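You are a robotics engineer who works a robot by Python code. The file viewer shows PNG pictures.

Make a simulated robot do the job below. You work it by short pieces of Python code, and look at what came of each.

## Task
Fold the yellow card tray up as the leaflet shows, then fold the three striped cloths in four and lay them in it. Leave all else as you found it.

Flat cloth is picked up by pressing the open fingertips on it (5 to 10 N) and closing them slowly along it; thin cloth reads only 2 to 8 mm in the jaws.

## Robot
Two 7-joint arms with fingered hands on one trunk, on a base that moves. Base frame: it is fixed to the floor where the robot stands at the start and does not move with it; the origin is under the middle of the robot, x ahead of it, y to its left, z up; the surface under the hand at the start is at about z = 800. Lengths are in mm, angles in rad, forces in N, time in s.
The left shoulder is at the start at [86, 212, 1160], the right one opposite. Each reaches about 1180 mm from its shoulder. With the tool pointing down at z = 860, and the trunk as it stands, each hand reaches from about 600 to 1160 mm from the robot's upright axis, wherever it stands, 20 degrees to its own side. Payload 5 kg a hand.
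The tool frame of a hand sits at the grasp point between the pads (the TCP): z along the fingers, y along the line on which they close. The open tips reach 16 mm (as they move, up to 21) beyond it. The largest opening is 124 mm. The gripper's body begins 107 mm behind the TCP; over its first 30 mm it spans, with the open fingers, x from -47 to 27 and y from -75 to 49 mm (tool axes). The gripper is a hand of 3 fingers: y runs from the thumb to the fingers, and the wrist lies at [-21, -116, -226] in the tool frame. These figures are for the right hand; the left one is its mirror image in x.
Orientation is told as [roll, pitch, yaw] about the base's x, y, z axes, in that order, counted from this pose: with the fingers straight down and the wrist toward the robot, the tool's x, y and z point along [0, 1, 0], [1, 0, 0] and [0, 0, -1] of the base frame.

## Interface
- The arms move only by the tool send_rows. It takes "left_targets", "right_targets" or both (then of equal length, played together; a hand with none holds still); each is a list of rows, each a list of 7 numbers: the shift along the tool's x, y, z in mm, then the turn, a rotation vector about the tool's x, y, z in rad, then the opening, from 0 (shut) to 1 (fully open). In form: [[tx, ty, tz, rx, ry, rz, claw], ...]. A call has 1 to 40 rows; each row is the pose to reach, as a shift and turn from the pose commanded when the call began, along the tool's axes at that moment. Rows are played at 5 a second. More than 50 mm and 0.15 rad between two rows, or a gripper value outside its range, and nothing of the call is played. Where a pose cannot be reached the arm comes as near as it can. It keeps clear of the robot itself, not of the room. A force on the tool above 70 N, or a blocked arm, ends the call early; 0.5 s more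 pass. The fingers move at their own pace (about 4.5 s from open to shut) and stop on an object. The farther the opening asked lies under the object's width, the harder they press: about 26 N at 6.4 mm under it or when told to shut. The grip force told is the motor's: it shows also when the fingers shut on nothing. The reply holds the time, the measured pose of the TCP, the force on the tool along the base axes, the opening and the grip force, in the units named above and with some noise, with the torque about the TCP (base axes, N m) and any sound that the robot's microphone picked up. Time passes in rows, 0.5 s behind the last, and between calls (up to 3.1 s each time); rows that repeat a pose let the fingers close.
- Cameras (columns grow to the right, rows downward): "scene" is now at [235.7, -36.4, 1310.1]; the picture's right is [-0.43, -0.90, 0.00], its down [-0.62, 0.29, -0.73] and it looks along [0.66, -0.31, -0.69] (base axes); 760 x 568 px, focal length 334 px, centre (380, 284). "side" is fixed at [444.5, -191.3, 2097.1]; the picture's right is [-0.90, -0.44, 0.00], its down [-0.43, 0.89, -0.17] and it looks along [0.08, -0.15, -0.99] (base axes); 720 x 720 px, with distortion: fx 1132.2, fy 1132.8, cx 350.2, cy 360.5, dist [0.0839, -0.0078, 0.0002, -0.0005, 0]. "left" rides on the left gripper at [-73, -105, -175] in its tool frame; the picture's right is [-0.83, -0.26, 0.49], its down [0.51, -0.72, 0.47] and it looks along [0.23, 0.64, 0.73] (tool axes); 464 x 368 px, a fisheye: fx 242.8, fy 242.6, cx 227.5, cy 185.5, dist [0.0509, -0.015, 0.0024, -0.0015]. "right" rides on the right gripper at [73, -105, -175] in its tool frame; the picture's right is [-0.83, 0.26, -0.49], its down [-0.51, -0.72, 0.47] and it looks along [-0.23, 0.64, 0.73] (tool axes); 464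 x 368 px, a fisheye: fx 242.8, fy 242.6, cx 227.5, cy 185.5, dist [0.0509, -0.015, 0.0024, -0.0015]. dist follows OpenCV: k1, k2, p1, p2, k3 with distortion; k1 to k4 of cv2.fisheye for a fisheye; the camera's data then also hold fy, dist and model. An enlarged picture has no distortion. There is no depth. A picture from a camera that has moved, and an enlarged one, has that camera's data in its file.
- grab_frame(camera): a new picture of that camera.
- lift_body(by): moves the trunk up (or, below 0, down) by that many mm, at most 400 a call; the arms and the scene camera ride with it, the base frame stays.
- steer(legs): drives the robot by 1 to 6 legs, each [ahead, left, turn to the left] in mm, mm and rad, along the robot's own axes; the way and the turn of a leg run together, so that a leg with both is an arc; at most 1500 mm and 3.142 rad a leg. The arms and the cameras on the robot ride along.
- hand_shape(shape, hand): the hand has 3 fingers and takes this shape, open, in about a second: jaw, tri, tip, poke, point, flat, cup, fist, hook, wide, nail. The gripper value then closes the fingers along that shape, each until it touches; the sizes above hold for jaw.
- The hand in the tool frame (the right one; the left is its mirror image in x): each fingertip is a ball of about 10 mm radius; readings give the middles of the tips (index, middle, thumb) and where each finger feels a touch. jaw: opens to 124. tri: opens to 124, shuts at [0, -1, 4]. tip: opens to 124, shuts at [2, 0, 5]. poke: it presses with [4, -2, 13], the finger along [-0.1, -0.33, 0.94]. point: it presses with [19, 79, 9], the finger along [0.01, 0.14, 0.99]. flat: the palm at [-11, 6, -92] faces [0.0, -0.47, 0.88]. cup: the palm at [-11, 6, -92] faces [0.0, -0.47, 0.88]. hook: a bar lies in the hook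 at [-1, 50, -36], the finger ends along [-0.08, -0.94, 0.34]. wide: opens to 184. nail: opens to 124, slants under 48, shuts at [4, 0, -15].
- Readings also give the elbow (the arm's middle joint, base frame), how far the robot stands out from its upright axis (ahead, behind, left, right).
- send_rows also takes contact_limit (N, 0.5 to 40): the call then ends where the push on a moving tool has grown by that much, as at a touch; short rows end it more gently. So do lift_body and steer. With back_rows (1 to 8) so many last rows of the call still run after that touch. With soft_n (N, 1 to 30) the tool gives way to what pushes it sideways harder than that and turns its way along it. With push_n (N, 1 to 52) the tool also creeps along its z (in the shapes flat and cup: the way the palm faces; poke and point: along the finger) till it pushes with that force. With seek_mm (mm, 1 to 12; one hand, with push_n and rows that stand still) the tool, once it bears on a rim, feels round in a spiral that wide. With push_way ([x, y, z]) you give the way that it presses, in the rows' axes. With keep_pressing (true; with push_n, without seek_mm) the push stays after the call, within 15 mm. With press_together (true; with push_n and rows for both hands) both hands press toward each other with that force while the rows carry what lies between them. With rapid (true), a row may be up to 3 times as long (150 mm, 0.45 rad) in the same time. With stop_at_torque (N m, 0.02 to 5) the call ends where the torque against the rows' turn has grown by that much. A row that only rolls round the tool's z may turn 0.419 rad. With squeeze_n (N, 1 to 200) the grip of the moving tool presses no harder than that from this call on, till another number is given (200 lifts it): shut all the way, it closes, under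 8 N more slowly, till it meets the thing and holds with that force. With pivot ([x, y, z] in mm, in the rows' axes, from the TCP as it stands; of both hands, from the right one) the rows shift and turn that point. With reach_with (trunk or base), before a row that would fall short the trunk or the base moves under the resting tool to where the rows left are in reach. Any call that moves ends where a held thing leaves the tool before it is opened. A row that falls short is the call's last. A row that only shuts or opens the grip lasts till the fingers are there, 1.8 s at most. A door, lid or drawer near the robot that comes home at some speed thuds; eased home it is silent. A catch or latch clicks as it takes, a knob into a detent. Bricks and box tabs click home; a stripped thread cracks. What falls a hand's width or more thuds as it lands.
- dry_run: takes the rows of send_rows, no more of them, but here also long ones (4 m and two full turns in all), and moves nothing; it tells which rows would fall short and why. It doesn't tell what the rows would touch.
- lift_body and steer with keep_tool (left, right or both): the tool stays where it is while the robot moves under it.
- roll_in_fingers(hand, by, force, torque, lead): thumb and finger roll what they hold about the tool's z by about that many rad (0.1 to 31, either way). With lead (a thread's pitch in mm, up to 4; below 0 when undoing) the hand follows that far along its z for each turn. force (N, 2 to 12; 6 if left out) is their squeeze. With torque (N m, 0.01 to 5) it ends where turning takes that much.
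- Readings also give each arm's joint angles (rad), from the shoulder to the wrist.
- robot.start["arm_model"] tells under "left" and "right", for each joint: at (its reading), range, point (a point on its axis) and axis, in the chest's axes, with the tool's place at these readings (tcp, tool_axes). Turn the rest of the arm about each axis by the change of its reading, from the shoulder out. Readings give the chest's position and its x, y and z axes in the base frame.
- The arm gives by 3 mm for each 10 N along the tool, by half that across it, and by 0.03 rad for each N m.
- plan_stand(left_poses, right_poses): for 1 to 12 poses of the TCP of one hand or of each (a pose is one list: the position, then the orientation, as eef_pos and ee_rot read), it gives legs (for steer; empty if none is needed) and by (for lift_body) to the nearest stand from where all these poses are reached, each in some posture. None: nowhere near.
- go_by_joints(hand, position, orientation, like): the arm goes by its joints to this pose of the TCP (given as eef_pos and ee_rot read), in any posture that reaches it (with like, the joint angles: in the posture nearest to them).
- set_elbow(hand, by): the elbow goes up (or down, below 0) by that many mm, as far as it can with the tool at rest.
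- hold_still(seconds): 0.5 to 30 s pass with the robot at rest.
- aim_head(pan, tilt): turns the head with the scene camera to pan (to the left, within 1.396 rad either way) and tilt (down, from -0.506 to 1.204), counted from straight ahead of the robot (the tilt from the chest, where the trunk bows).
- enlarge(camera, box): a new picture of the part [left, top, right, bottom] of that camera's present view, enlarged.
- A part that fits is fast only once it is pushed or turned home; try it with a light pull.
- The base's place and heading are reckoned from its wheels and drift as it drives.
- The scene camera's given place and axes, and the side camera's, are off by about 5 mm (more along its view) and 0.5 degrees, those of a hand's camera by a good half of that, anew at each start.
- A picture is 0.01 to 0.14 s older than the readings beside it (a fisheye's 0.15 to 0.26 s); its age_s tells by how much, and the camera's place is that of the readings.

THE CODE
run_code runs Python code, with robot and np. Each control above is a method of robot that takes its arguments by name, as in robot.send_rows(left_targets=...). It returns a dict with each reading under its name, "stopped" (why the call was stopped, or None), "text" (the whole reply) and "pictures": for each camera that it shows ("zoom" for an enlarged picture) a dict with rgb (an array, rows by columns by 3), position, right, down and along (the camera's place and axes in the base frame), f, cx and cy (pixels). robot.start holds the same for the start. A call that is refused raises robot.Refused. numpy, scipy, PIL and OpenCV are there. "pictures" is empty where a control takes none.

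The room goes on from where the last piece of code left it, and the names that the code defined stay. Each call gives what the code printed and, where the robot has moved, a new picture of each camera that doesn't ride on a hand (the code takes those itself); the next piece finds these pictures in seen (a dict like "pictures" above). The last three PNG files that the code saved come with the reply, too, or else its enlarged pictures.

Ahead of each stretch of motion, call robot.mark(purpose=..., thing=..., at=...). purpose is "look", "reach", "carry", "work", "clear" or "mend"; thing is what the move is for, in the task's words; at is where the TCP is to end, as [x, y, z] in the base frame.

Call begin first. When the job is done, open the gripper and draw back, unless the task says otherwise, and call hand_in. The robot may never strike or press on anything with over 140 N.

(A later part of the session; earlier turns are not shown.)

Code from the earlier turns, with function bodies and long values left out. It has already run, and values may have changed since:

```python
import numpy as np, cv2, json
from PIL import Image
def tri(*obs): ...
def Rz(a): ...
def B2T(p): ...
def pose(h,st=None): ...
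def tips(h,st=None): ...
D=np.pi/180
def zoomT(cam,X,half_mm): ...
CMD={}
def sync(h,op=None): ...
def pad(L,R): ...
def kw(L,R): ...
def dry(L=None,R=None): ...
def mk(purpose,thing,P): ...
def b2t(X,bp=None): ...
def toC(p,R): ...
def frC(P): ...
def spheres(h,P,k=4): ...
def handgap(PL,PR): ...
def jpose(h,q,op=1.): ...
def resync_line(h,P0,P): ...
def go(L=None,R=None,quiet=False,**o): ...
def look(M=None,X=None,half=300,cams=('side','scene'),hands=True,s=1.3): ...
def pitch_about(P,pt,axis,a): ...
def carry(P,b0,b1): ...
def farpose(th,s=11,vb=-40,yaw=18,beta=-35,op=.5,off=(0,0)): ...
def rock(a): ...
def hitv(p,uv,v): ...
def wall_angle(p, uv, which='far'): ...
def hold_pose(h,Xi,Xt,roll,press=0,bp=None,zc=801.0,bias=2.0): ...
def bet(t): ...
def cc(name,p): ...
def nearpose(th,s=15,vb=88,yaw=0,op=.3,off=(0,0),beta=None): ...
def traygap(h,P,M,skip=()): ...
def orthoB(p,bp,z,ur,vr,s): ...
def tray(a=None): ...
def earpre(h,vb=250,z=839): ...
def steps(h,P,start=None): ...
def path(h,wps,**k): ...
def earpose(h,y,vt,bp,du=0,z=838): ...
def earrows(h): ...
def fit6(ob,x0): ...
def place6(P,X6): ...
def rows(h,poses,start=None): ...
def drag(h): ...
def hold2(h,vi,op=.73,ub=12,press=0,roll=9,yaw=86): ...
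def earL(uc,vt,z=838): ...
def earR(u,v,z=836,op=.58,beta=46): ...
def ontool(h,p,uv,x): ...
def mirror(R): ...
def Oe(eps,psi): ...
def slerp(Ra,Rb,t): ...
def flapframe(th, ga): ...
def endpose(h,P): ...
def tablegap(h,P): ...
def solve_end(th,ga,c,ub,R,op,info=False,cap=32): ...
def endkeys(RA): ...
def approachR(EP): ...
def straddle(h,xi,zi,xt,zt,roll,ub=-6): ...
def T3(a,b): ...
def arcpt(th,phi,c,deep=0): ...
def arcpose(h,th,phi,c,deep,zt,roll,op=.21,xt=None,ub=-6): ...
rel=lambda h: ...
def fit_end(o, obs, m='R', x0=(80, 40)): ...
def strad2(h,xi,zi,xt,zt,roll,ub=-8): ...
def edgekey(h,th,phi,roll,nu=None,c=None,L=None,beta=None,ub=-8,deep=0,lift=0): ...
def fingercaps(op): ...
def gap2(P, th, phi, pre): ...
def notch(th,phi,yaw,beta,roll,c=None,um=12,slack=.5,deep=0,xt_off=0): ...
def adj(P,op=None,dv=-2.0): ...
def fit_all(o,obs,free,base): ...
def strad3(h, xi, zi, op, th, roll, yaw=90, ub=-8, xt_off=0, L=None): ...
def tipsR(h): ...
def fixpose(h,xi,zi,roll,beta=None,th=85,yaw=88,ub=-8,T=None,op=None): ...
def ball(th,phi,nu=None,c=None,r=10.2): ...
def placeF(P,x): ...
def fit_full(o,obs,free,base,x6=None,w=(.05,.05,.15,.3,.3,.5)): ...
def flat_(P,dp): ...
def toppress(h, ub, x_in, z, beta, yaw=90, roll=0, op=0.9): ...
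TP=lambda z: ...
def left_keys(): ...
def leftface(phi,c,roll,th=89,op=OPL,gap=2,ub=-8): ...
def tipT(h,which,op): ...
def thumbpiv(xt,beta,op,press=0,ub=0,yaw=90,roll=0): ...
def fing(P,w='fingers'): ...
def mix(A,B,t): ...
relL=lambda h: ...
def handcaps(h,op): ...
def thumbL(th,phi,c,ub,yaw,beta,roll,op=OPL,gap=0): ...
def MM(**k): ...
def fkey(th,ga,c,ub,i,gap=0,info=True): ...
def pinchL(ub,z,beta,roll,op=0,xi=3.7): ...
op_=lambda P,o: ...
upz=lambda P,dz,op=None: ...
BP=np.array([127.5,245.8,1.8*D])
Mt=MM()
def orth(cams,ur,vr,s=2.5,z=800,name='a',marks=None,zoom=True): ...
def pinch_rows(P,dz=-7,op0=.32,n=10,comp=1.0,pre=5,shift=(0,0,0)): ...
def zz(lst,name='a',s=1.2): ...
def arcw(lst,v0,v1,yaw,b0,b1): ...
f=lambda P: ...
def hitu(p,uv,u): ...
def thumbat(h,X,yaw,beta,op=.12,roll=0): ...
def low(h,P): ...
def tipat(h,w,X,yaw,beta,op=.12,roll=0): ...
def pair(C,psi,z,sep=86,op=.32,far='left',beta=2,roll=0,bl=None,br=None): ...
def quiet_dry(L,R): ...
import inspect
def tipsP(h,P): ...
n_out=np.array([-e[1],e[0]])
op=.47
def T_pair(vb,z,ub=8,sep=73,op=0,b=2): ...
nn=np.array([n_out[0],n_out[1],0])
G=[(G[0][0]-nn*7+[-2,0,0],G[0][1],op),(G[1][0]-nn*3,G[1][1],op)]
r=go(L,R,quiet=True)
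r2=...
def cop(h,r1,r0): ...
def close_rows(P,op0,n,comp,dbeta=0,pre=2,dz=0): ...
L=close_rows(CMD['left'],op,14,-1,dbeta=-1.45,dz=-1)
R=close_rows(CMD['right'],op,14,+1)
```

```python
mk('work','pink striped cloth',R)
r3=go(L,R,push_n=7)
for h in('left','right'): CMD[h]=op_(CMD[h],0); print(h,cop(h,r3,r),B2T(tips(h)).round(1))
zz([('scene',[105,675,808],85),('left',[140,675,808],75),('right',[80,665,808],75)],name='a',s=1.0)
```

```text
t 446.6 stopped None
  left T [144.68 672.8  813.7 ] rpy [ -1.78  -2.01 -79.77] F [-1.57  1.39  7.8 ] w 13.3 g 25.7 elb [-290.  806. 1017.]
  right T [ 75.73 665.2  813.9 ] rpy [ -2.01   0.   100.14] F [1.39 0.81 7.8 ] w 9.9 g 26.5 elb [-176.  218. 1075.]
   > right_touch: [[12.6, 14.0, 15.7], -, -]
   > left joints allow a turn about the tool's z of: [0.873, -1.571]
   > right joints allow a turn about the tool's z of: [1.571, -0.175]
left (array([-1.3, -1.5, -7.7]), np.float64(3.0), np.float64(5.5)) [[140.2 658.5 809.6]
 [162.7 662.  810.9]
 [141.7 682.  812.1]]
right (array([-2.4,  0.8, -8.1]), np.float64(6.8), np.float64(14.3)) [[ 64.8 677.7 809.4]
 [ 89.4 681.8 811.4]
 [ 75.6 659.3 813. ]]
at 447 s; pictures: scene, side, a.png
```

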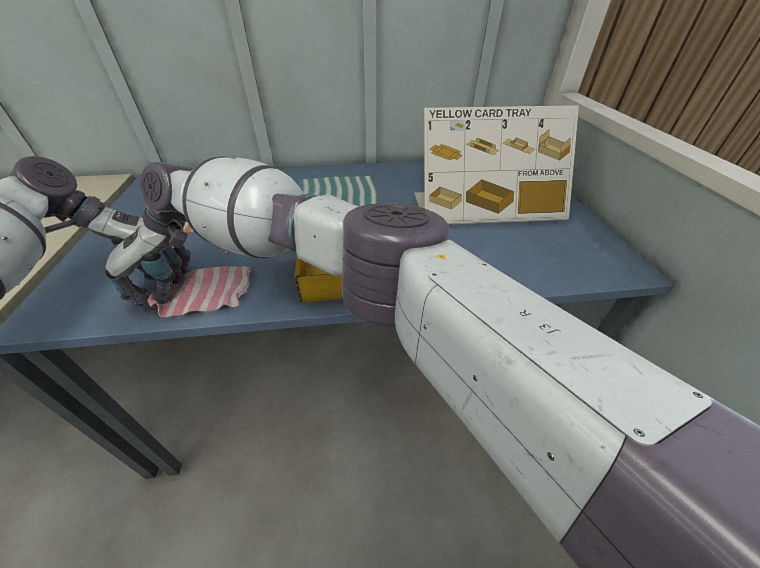

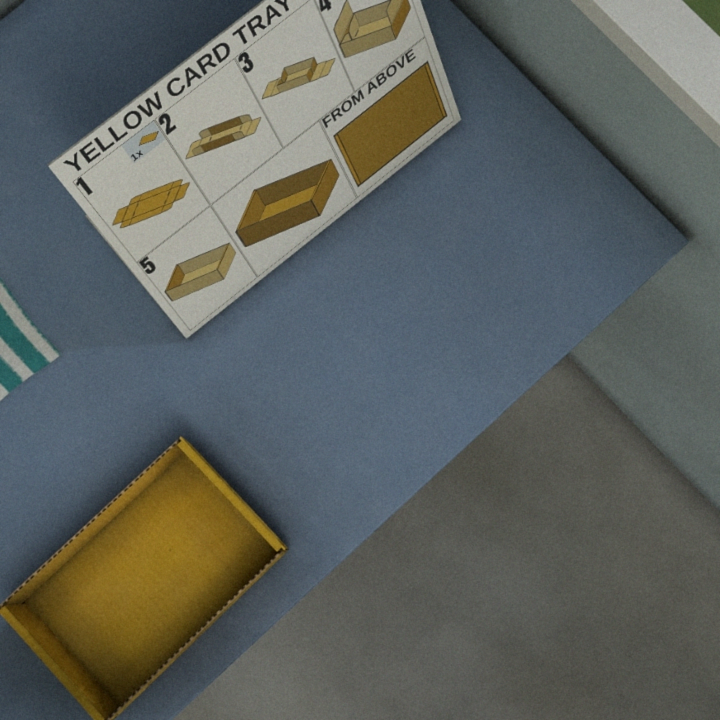

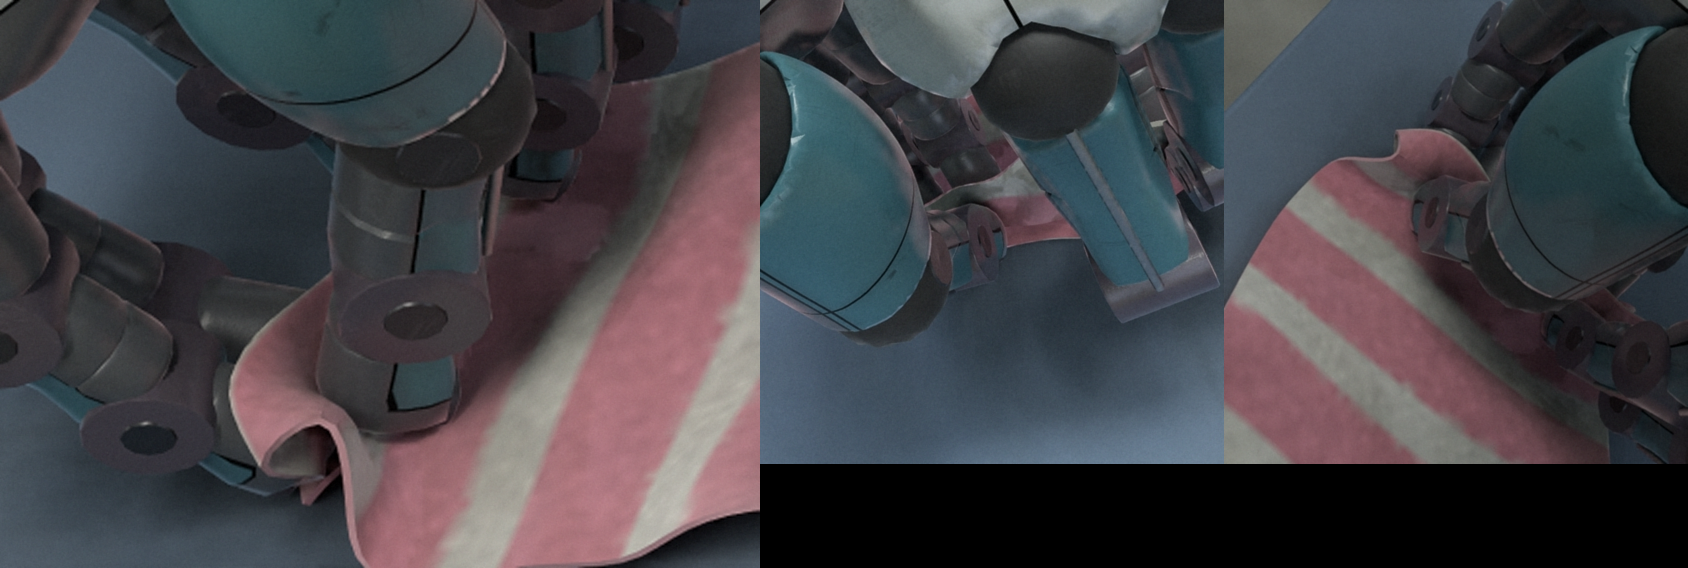

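```python
def lift_rows(P,lst): return [(P[0]+[0,0,z]-nn*s,P[1],0) for z,s in lst]
lst=[(3,0),(8,0),(16,1),(28,3),(42,6),(58,10),(72,14)]
L=lift_rows(CMD['left'],lst); R=lift_rows(CMD['right'],lst)
mk('carry','pink striped cloth',R)
r=go(L,R)
zz([('scene',[105,640,840],130),('left',[120,665,850],90),('right',[80,640,850],90)],name='a',s=1.0)
```

```text
t 448.7 stopped None
  left T [147.99 659.21 880.5 ] rpy [ -1.89  -1.89 -79.77] F [-1.22 -0.2   0.  ] w 11.9 g 25.8 elb [-284.  808. 1040.]
  right T [ 79.19 651.24 880.9 ] rpy [ -1.89   0.4  100.14] F [ 0.07 -0.41 -0.7 ] w 4.6 g 25.8 elb [-163.  195. 1111.]
   > left joints allow a turn about the tool's z of: [0.873, -1.571]
   > right joints allow a turn about the tool's z of: [1.571, -0.349]
at 449 s; pictures: scene, side, a.png
```

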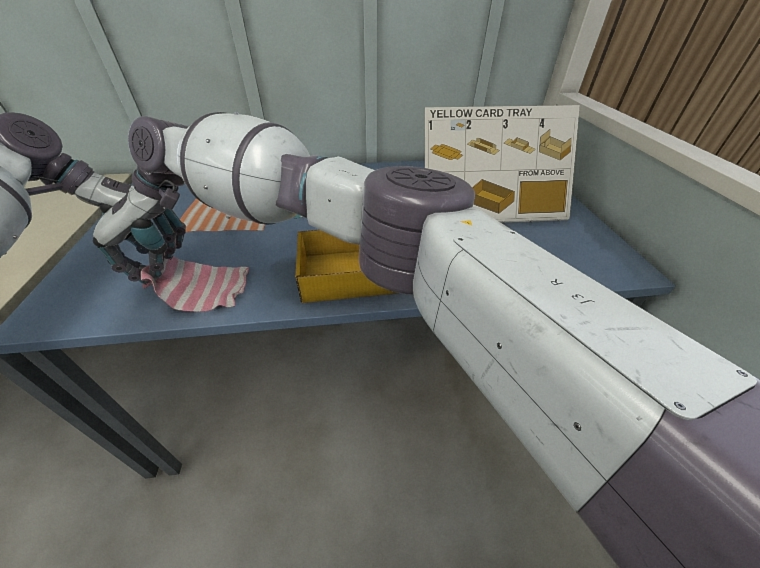

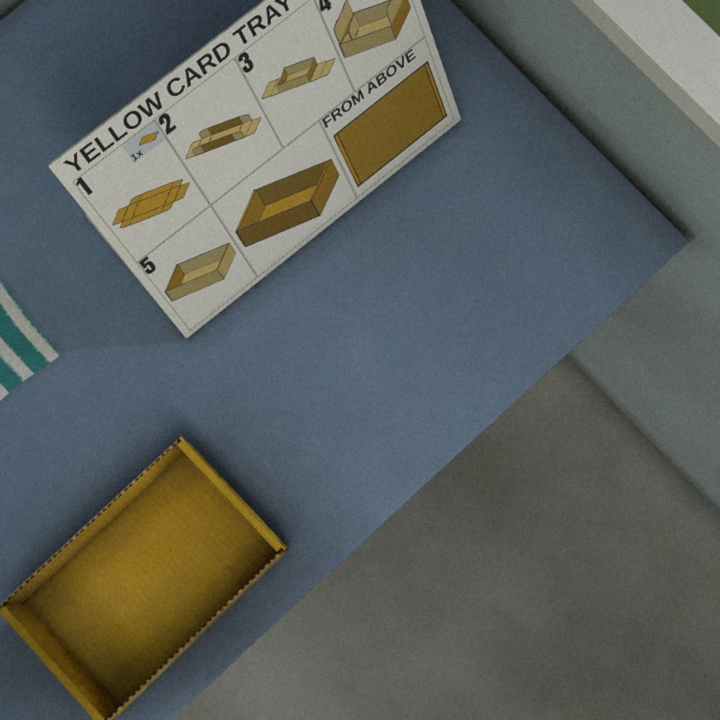

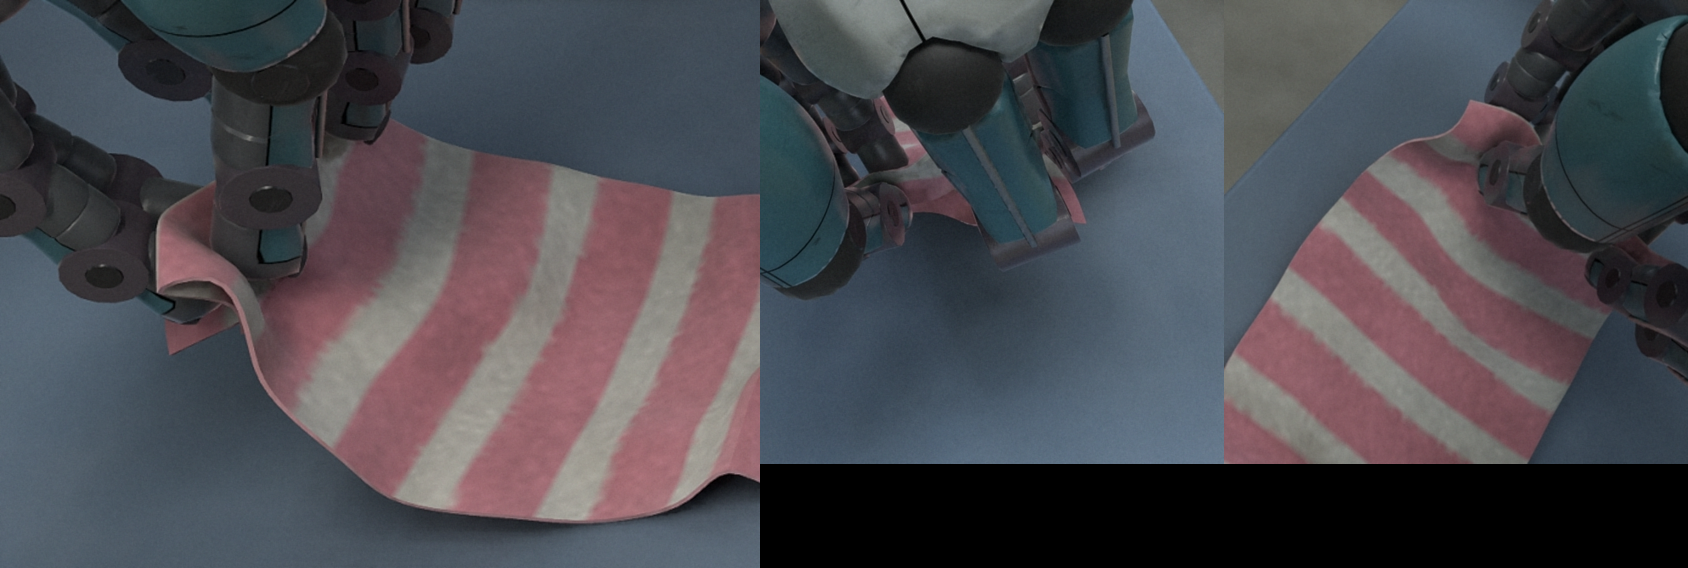

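```python
sync('left',0); sync('right',0)
class Rigid:
    def __init__(s):
        s.L,s.R=CMD['left'],CMD['right']; s.M=(s.L[0]+s.R[0])/2
    def at(s,X,dpsi=0,op=0,tilt=0,axis=None,spread=0):
        from scipy.spatial.transform import Rotation as Rot
        Q=Rz(dpsi*D); d=Q@(s.L[0]-s.R[0]); d/=np.linalg.norm(d)
        if tilt: Q=Rot.from_rotvec(d*tilt*D).as_matrix()@Q
        X=np.array(X,float)
        return (X+Q@(s.L[0]-s.M)+d*spread/2,Q@s.L[1],op),(X+Q@(s.R[0]-s.M)-d*spread/2,Q@s.R[1],op)
def path2(seq,v=25,**k):
    L=path('left',[s[0] for s in seq],v=v,**k); R=path('right',[s[1] for s in seq],n=len(L),**k)
    if len(R)!=len(L): L=path('left',[s[0] for s in seq],n=len(R),**k)
    return L,R
RG=Rigid(); print(RG.M)
seq=[RG.at([120,612,965],-2),RG.at([127,550,1045],-5),RG.at([130,470,1105],-7),RG.at([130,390,1122],-7),RG.at([130,325,1118],-7)]
L,R=path2(seq,v=22)
print(len(L),min(handgap(a,b) for a,b in zip(L,R)),max(abs(np.linalg.norm(a[0]-b[0])-69.3) for a,b in zip(L,R)))
d=robot.dry_run(**kw(L,R)); print(d['text'][:200])
if 'every row is in reach' in d['text']:
    mk('carry','pink striped cloth',R)
    r=go(L,R)
    zz([('scene',[128,325,990],190),('left',[130,325,1000],120),('right',[130,325,1000],120)],name='a',s=1.0)
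```

```text
[113.59 655.22 880.7 ]
23 (np.float64(13.9), 'palm', 'palm') 0.060567554973189885
every row is in reach
left fingertips at the last pose, as now bent (base frame): [[675.0, -46.0, 1115.0], [697.0, -55.0, 1115.0], [688.0, -27.0, 1117.0]]
right fingertips at the last pose, as now ben
t 453.7 stopped None
  left T [ 163.57  323.87 1117.6 ] rpy [ -1.89  -1.49 -86.65] F [-1.17 -0.06  0.2 ] w 11.6 g 26.0 elb [-168.  639. 1153.]
  right T [  95.16  323.9  1118.5 ] rpy [-1.66  0.52 92.92] F [ 0.39 -0.16 -0.7 ] w 4.6 g 26.0 elb [-179.  -97. 1224.]
   > left joints allow a turn about the tool's z of: [0.698, -1.571]
   > right joints allow a turn about the tool's z of: [2.094, -1.222]
at 455 s; pictures: scene, side, a.png
```

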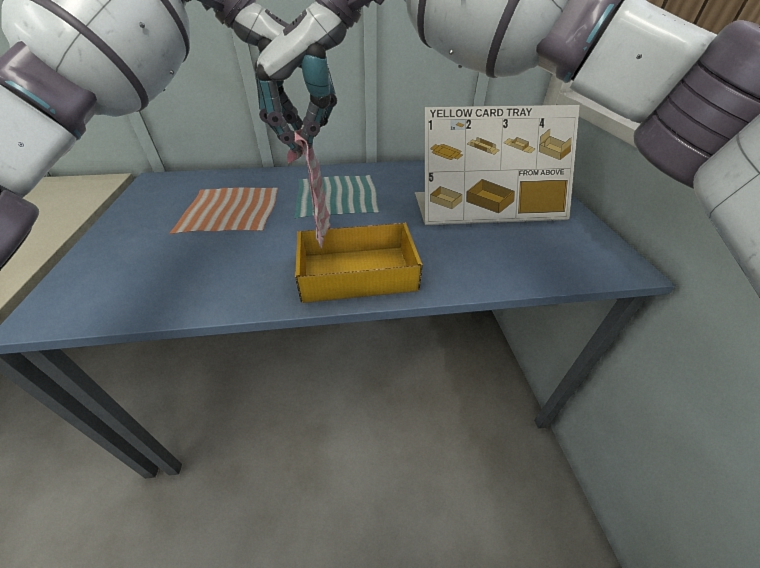

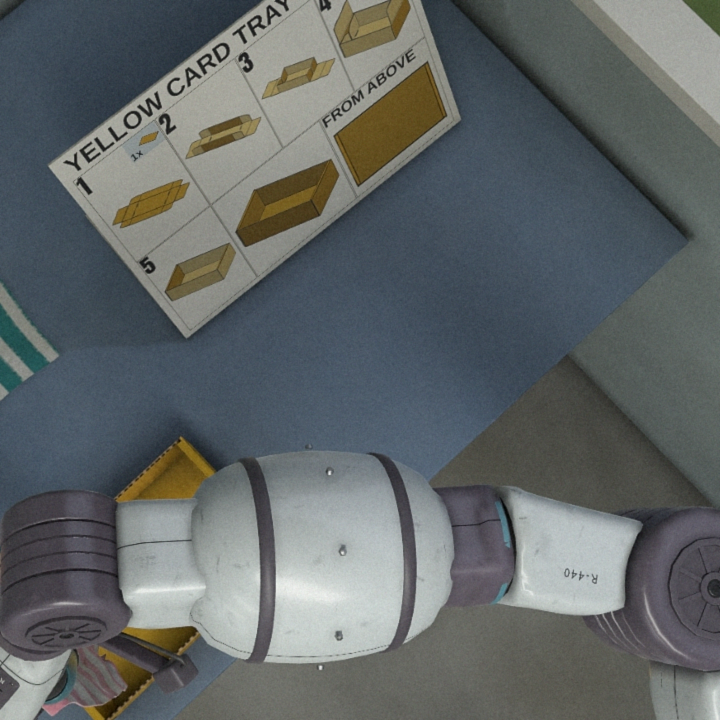

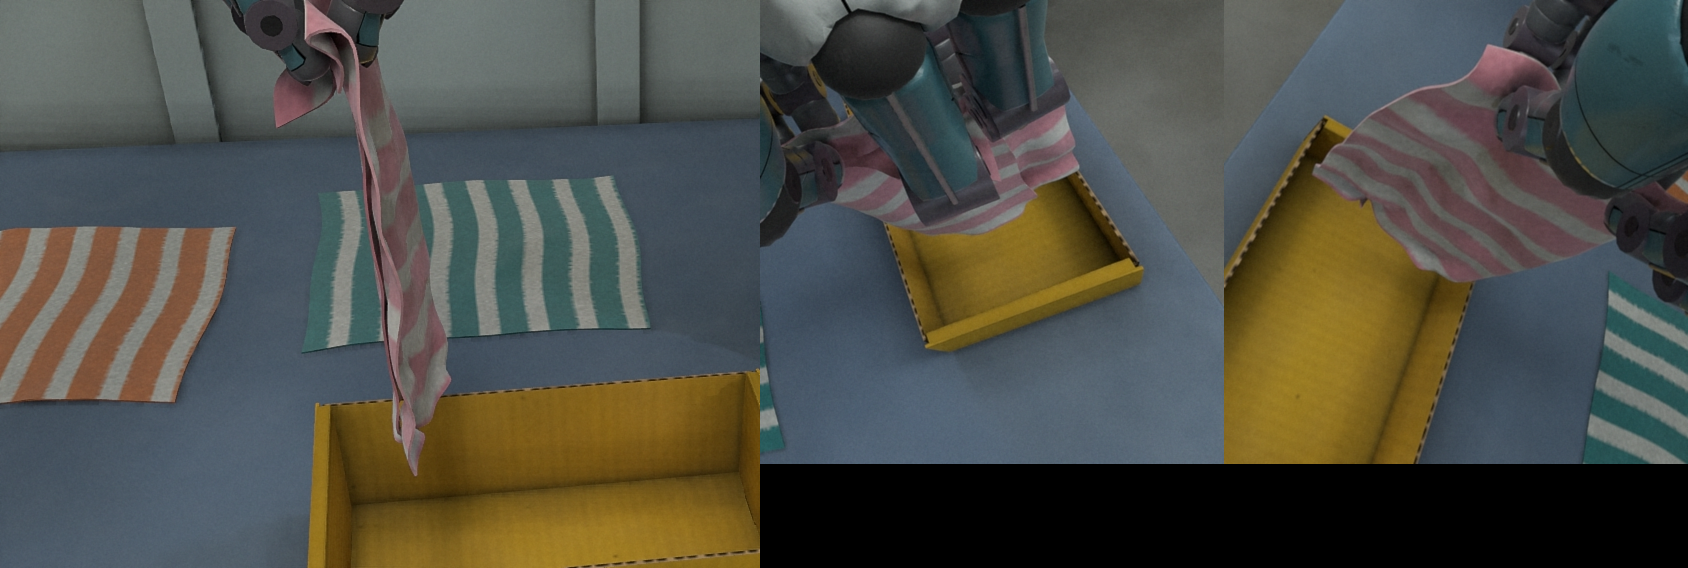

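```python
pS=zoomT('scene',[128,315,920],70); pR=zoomT('right',[128,315,910],105); pD=zoomT('side',[110,320,950],120); pS2=zoomT('scene',[110,325,1105],60)
def sv(ps,name,s=1.0):
    ims=[cv2.resize(p['rgb'],None,fx=s,fy=s,interpolation=cv2.INTER_CUBIC) for p in ps]; H=max(i.shape[0] for i in ims)
    print([i.shape for i in ims])
    Image.fromarray(np.hstack([np.pad(i,((0,H-i.shape[0]),(0,0),(0,0))) for i in ims])).save(name+'.png')
sv([pS,pR],'a'); sv([pD,pS2],'b')
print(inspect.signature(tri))
```

```text
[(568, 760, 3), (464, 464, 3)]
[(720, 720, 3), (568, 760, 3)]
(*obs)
at 455 s; pictures: a.png, b.png
```

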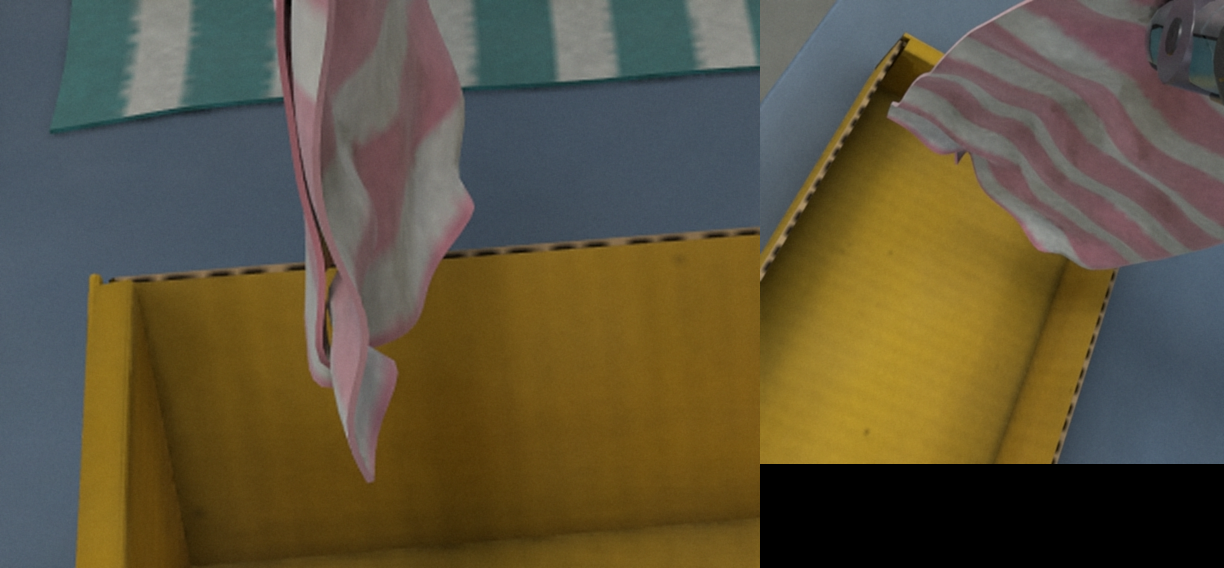

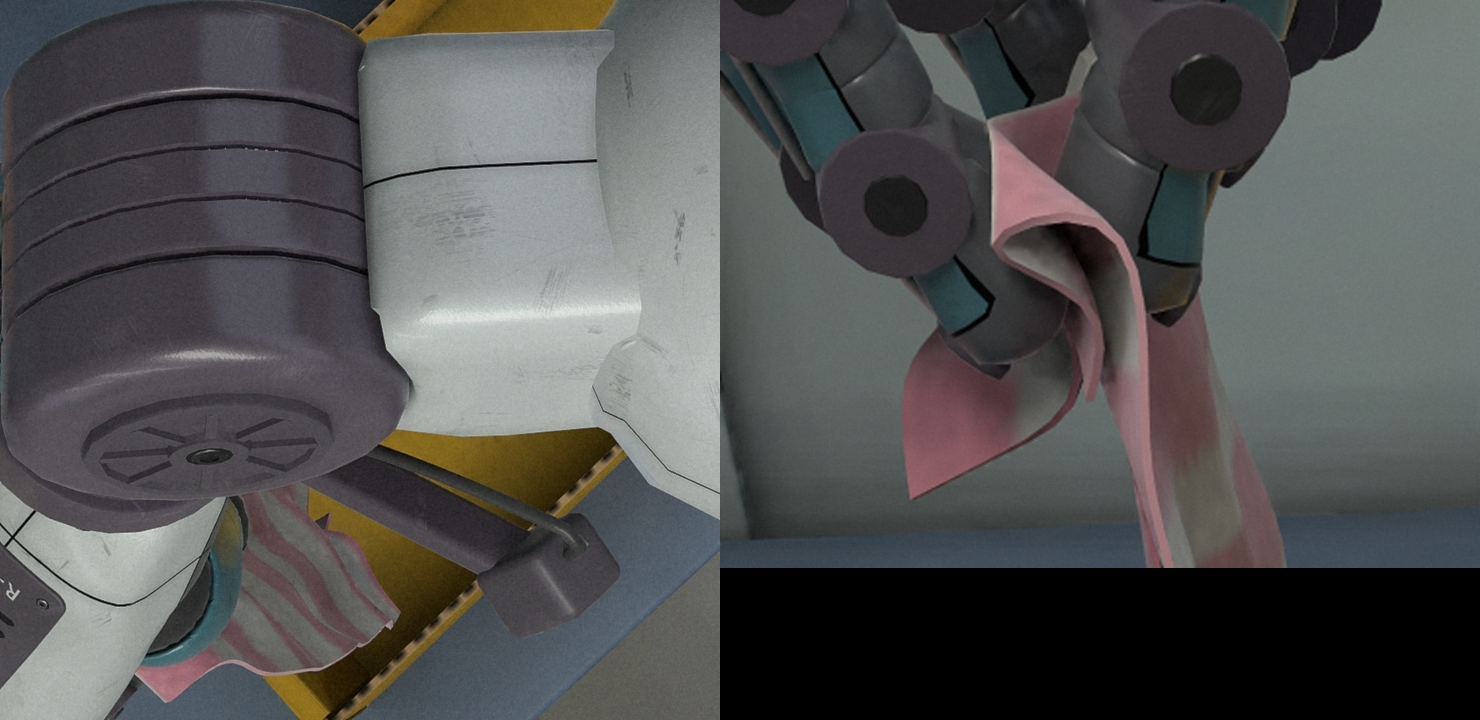

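```python
print(tri((pS,(371,482)),(pR,(129,116))))
print(tri((pS,(474,207)),(pR,(285,251))))
print(tri((pS,(460,180)),(pR,(325,268))))
print(tri((pS,(371,482)),(pD,(392,628))))
print(tri((pS2,(993-720,243)),(pD,(166,701))))
print(hitu(pS2,(911-720,498),75),hitu(pS2,(1090-720,401),65),hitu(pS2,(990-720,122),95))
```

```text
(array([580.41,  -1.05, 932.62]), [0.1, 0.1])
(array([661.67, -53.8 , 922.95]), [0.4, 0.4])
(array([687.06, -60.7 , 912.62]), [0.8, 0.8])
(array([579.68,   1.75, 934.57]), [2.6, 2.6])
(array([ 602.42,   10.62, 1126.35]), [0.4, 0.4])
[  75.    351.48 1089.62] [  65.    324.17 1105.94] [  95.    334.99 1132.36]
at 455 s; pictures: none, as the robot has not moved
```

```python
for X in([580.41,-1.05,932.62],[661.67,-53.8,922.95],[687.06,-60.7,912.62],[602.42,10.62,1126.35]): print(B2T(np.array(X)).round(1))
print(BP)
look(Mt,[128,246,830],200,cams=('scene','right'),hands=False)
```

```text
[ 51.5 314.8 932.6]
[147.  298.2 923. ]
[173.1 301.8 912.6]
[  67.2  334.2 1126.4]
[127.5  245.8    0.03]
at 455 s; pictures: a.png, b.png
```

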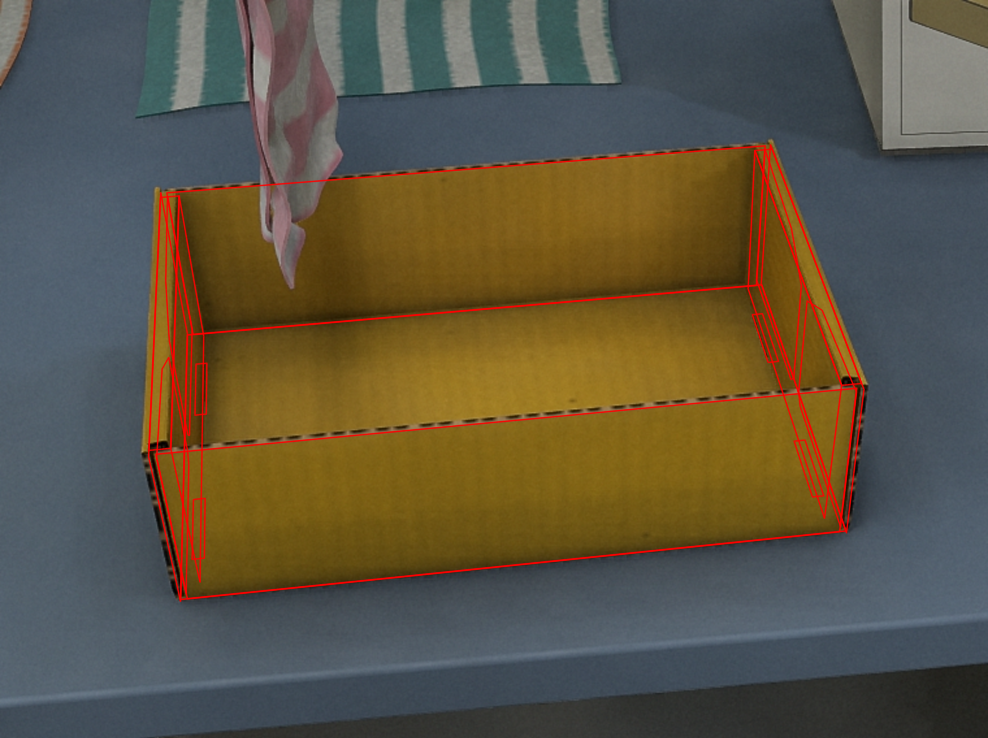

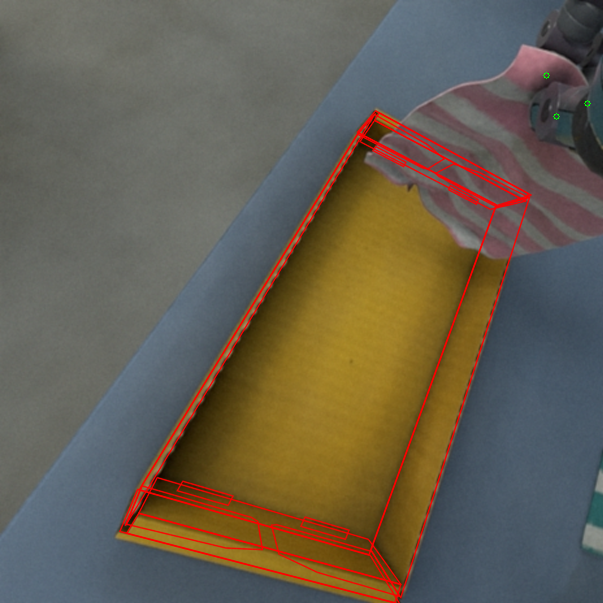

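```python
seq=[RG.at([140,327,1075],-5),RG.at([140,324,1035],-4),RG.at([140,308,1003],-4),RG.at([139,270,964],-4),RG.at([137,225,919],-4),RG.at([135,180,874],-4)]
L,R=path2(seq,v=17)
print(len(L),min(traygap('left',a,Mt) for a in L),min(traygap('right',a,Mt) for a in R))
d=robot.dry_run(**kw(L,R)); print(d['text'][:100])
if 'every row is in reach' in d['text'] and min(traygap('left',a,Mt)[0] for a in L)>5:
    mk('work','pink striped cloth',R)
    r=go(L,R)
    orth(['scene','left','right'],(30,230),(110,380),s=2.2,z=804,name='a')
    zz([('scene',[128,230,830],120),('left',[128,240,810],120),('right',[128,200,810],120)],name='b',s=1.0)
```

```text
20 (9.7, 'middle1', 'far') (18.1, 'thumb2', 'Rtop')
every row is in reach
left fingertips at the last pose, as now bent (base frame): [[624.0, -180.0, 8
t 459.4 stopped None
  left T [167.88 181.41 873.1 ] rpy [ -1.89  -1.6  -83.95] F [-1.04 -0.12  0.1 ] w 11.6 g 26.1 elb [-170.  565. 1028.]
  right T [ 99.27 178.09 873.7 ] rpy [-2.01  0.23 95.84] F [-0.11 -0.26 -0.6 ] w 4.6 g 25.8 elb [-232. -199. 1097.]
   > left joints allow a turn about the tool's z of: [0.698, -1.571]
   > right joints allow a turn about the tool's z of: [2.269, -1.396]
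at 459 s; pictures: scene, side, a.png, b.png
```

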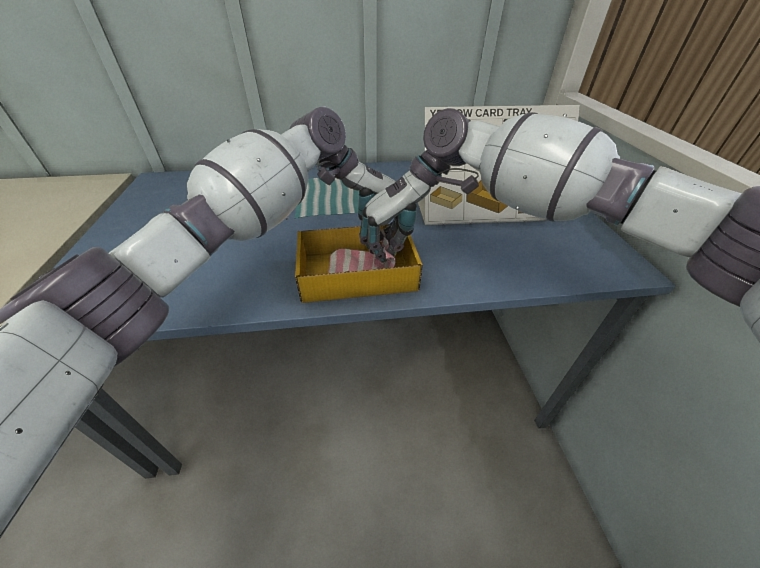

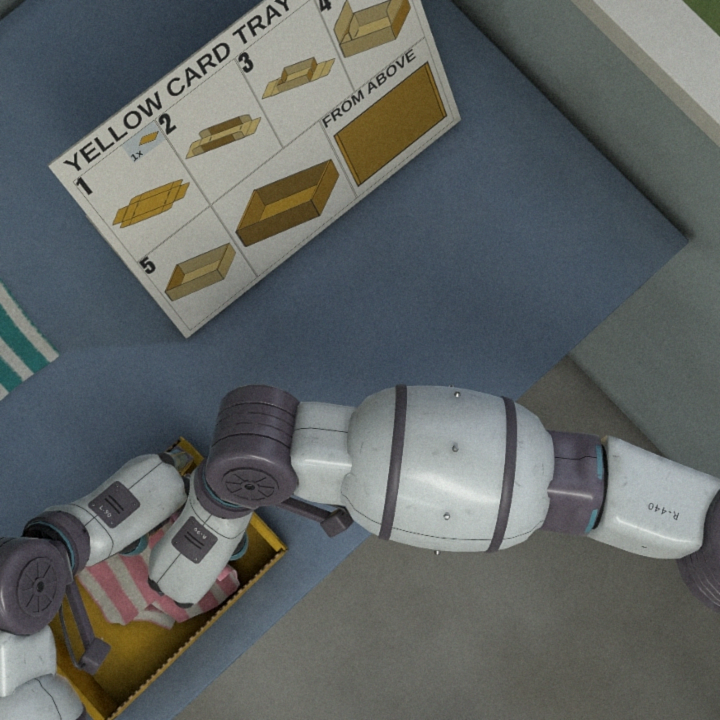

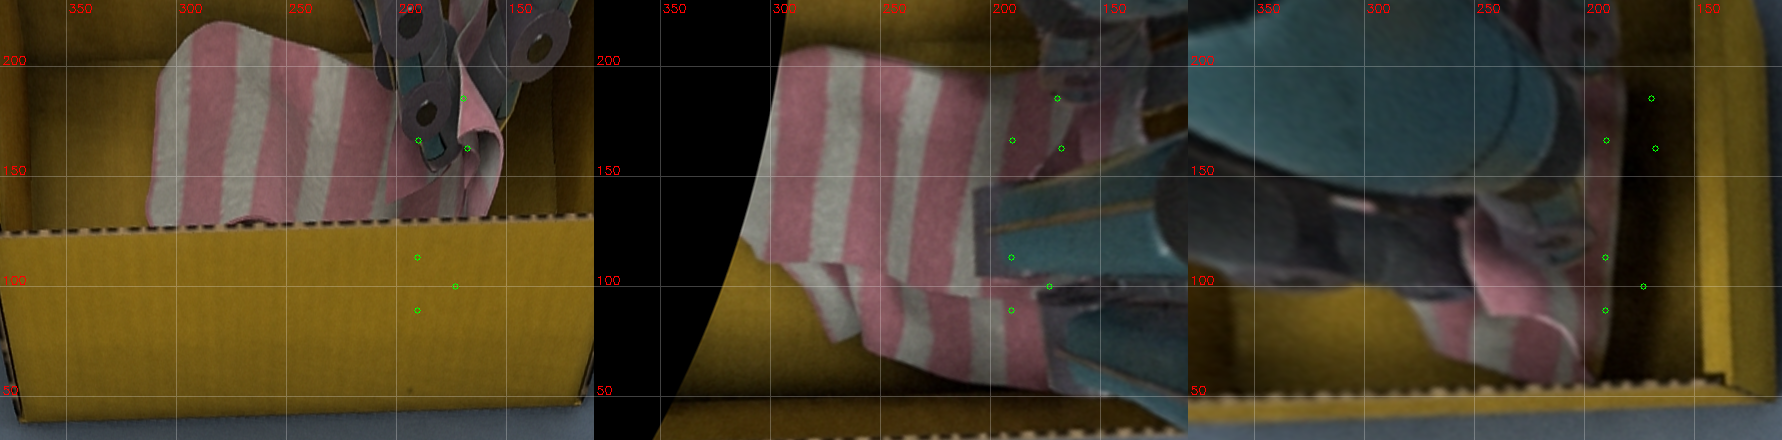

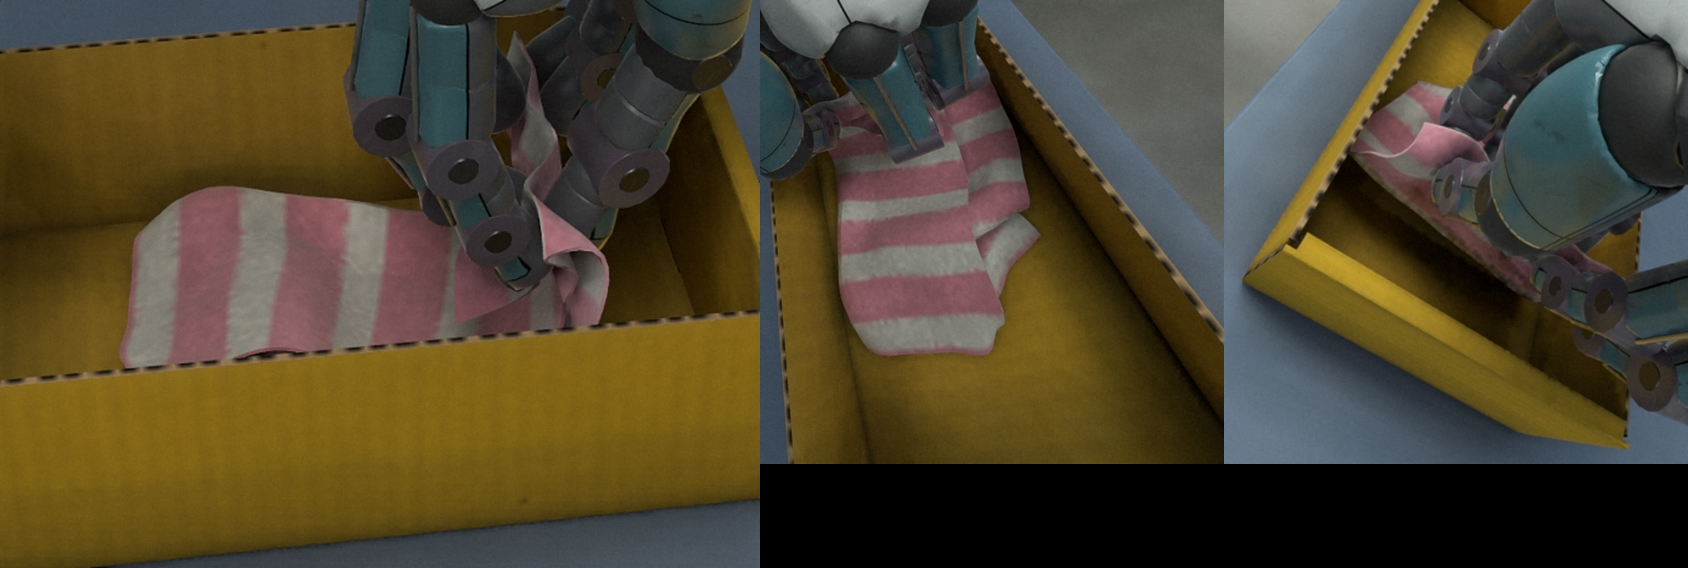

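```python
seq1=[RG.at([135,232,935],-4),RG.at([135,285,1010],-4),RG.at([135,322,1080],-4),RG.at([135,400,1115],-4),RG.at([135,560,1095],-4),RG.at([135,690,1058],-4),RG.at([135,738,1040],-4)]
L,R=path2(seq1,v=24)
seq2=[RG.at([135,722,1001],-4),RG.at([135,660,938],-4),RG.at([135,595,873],-4),RG.at([135,555,838],-4),RG.at([135,535,827],-4)]
print(len(L)); print(quiet_dry([s[0] for s in seq1+seq2],[s[1] for s in seq1+seq2]))
```

```text
31
right hand would fall short: row 7, 8 (row 7: joint 2 at its end (1 is at the shoulder); short by 40.0 mm and 0.0 rad; the last pose is in reach with the trunk moved by -150.0 mm; with reach_with the robot looks for a place from which the rows are in reach)
at 459 s; pictures: scene, side
```

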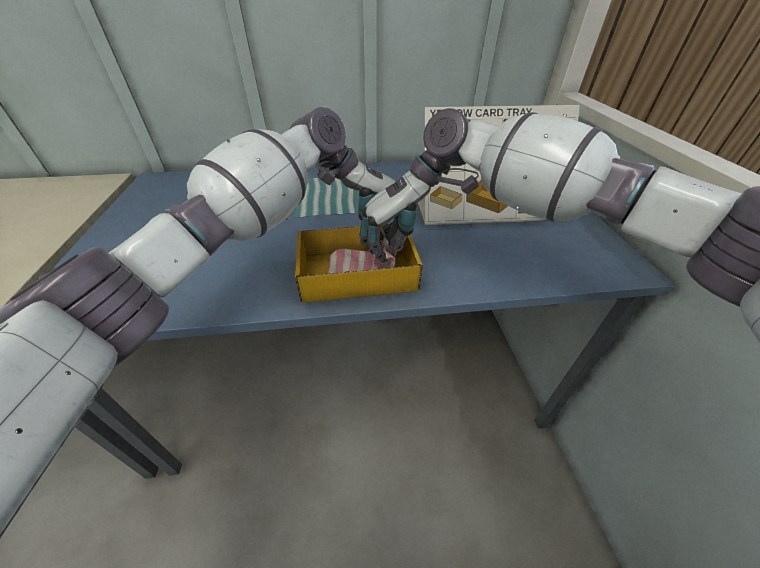

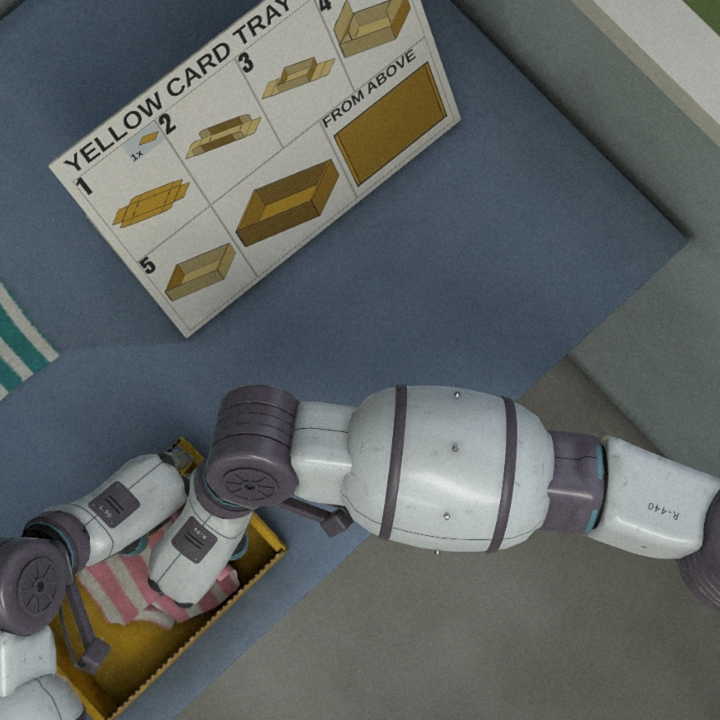

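```python
seq1=[RG.at([135,232,935],-4),RG.at([135,285,1010],-4),RG.at([135,322,1080],-4),RG.at([135,400,1115],-4),RG.at([135,530,1095],-4),RG.at([135,645,1058],-4),RG.at([135,686,1034],-4)]
seq2=[RG.at([135,672,1001],-4),RG.at([135,610,938],-4),RG.at([135,547,875],-4),RG.at([135,507,840],-4),RG.at([135,487,828],-4)]
L,R=path2(seq1,v=24)
q=quiet_dry(L,R); print(len(L),q)
if 'every row' in q:
    mk('mend','pink striped cloth',R)
    r=go(L,R)
    zz([('scene',[128,675,930],150),('right',[130,675,900],130)],name='a',s=1.0)
    if not r['stopped']:
        L,R=path2(seq2,v=18); q=quiet_dry(L,R); print(len(L),q)
        if 'every row' in q:
            mk('mend','pink striped cloth',R)
            r=go(L,R)
            orth(['scene','left'],(20,240),(440,720),s=2.6,z=801,name='b')
```

```text
29 every row is in reach
t 465.6 stopped None
  left T [ 169.48  687.31 1034.  ] rpy [ -1.89  -1.89 -83.95] F [-2.51  0.02  0.3 ] w 11.6 g 25.4 elb [-238.  775. 1130.]
  right T [ 100.24  683.94 1034.6 ] rpy [-1.72  0.29 95.84] F [ 0.97 -0.24 -0.8 ] w 4.6 g 26.6 elb [-188.  263. 1208.]
   > left joints allow a turn about the tool's z of: [0.349, -1.571]
   > right joints allow a turn about the tool's z of: [1.396, 0.0]
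18 every row is in reach
t 471.3 stopped None
  left T [169.16 487.96 827.5 ] rpy [ -2.01  -1.72 -83.95] F [-1.93 -0.06  0.3 ] w 11.3 g 26.0 elb [-239.  734. 1007.]
  right T [100.16 485.56 828.4 ] rpy [-1.72  0.29 95.9 ] F [ 0.79 -0.32 -0.8 ] w 4.6 g 26.3 elb [-149.   29. 1100.]
   > left joints allow a turn about the tool's z of: [1.047, -1.571]
   > right joints allow a turn about the tool's z of: [1.92, -1.047]
at 471 s; pictures: scene, side, a.png, b.png
```

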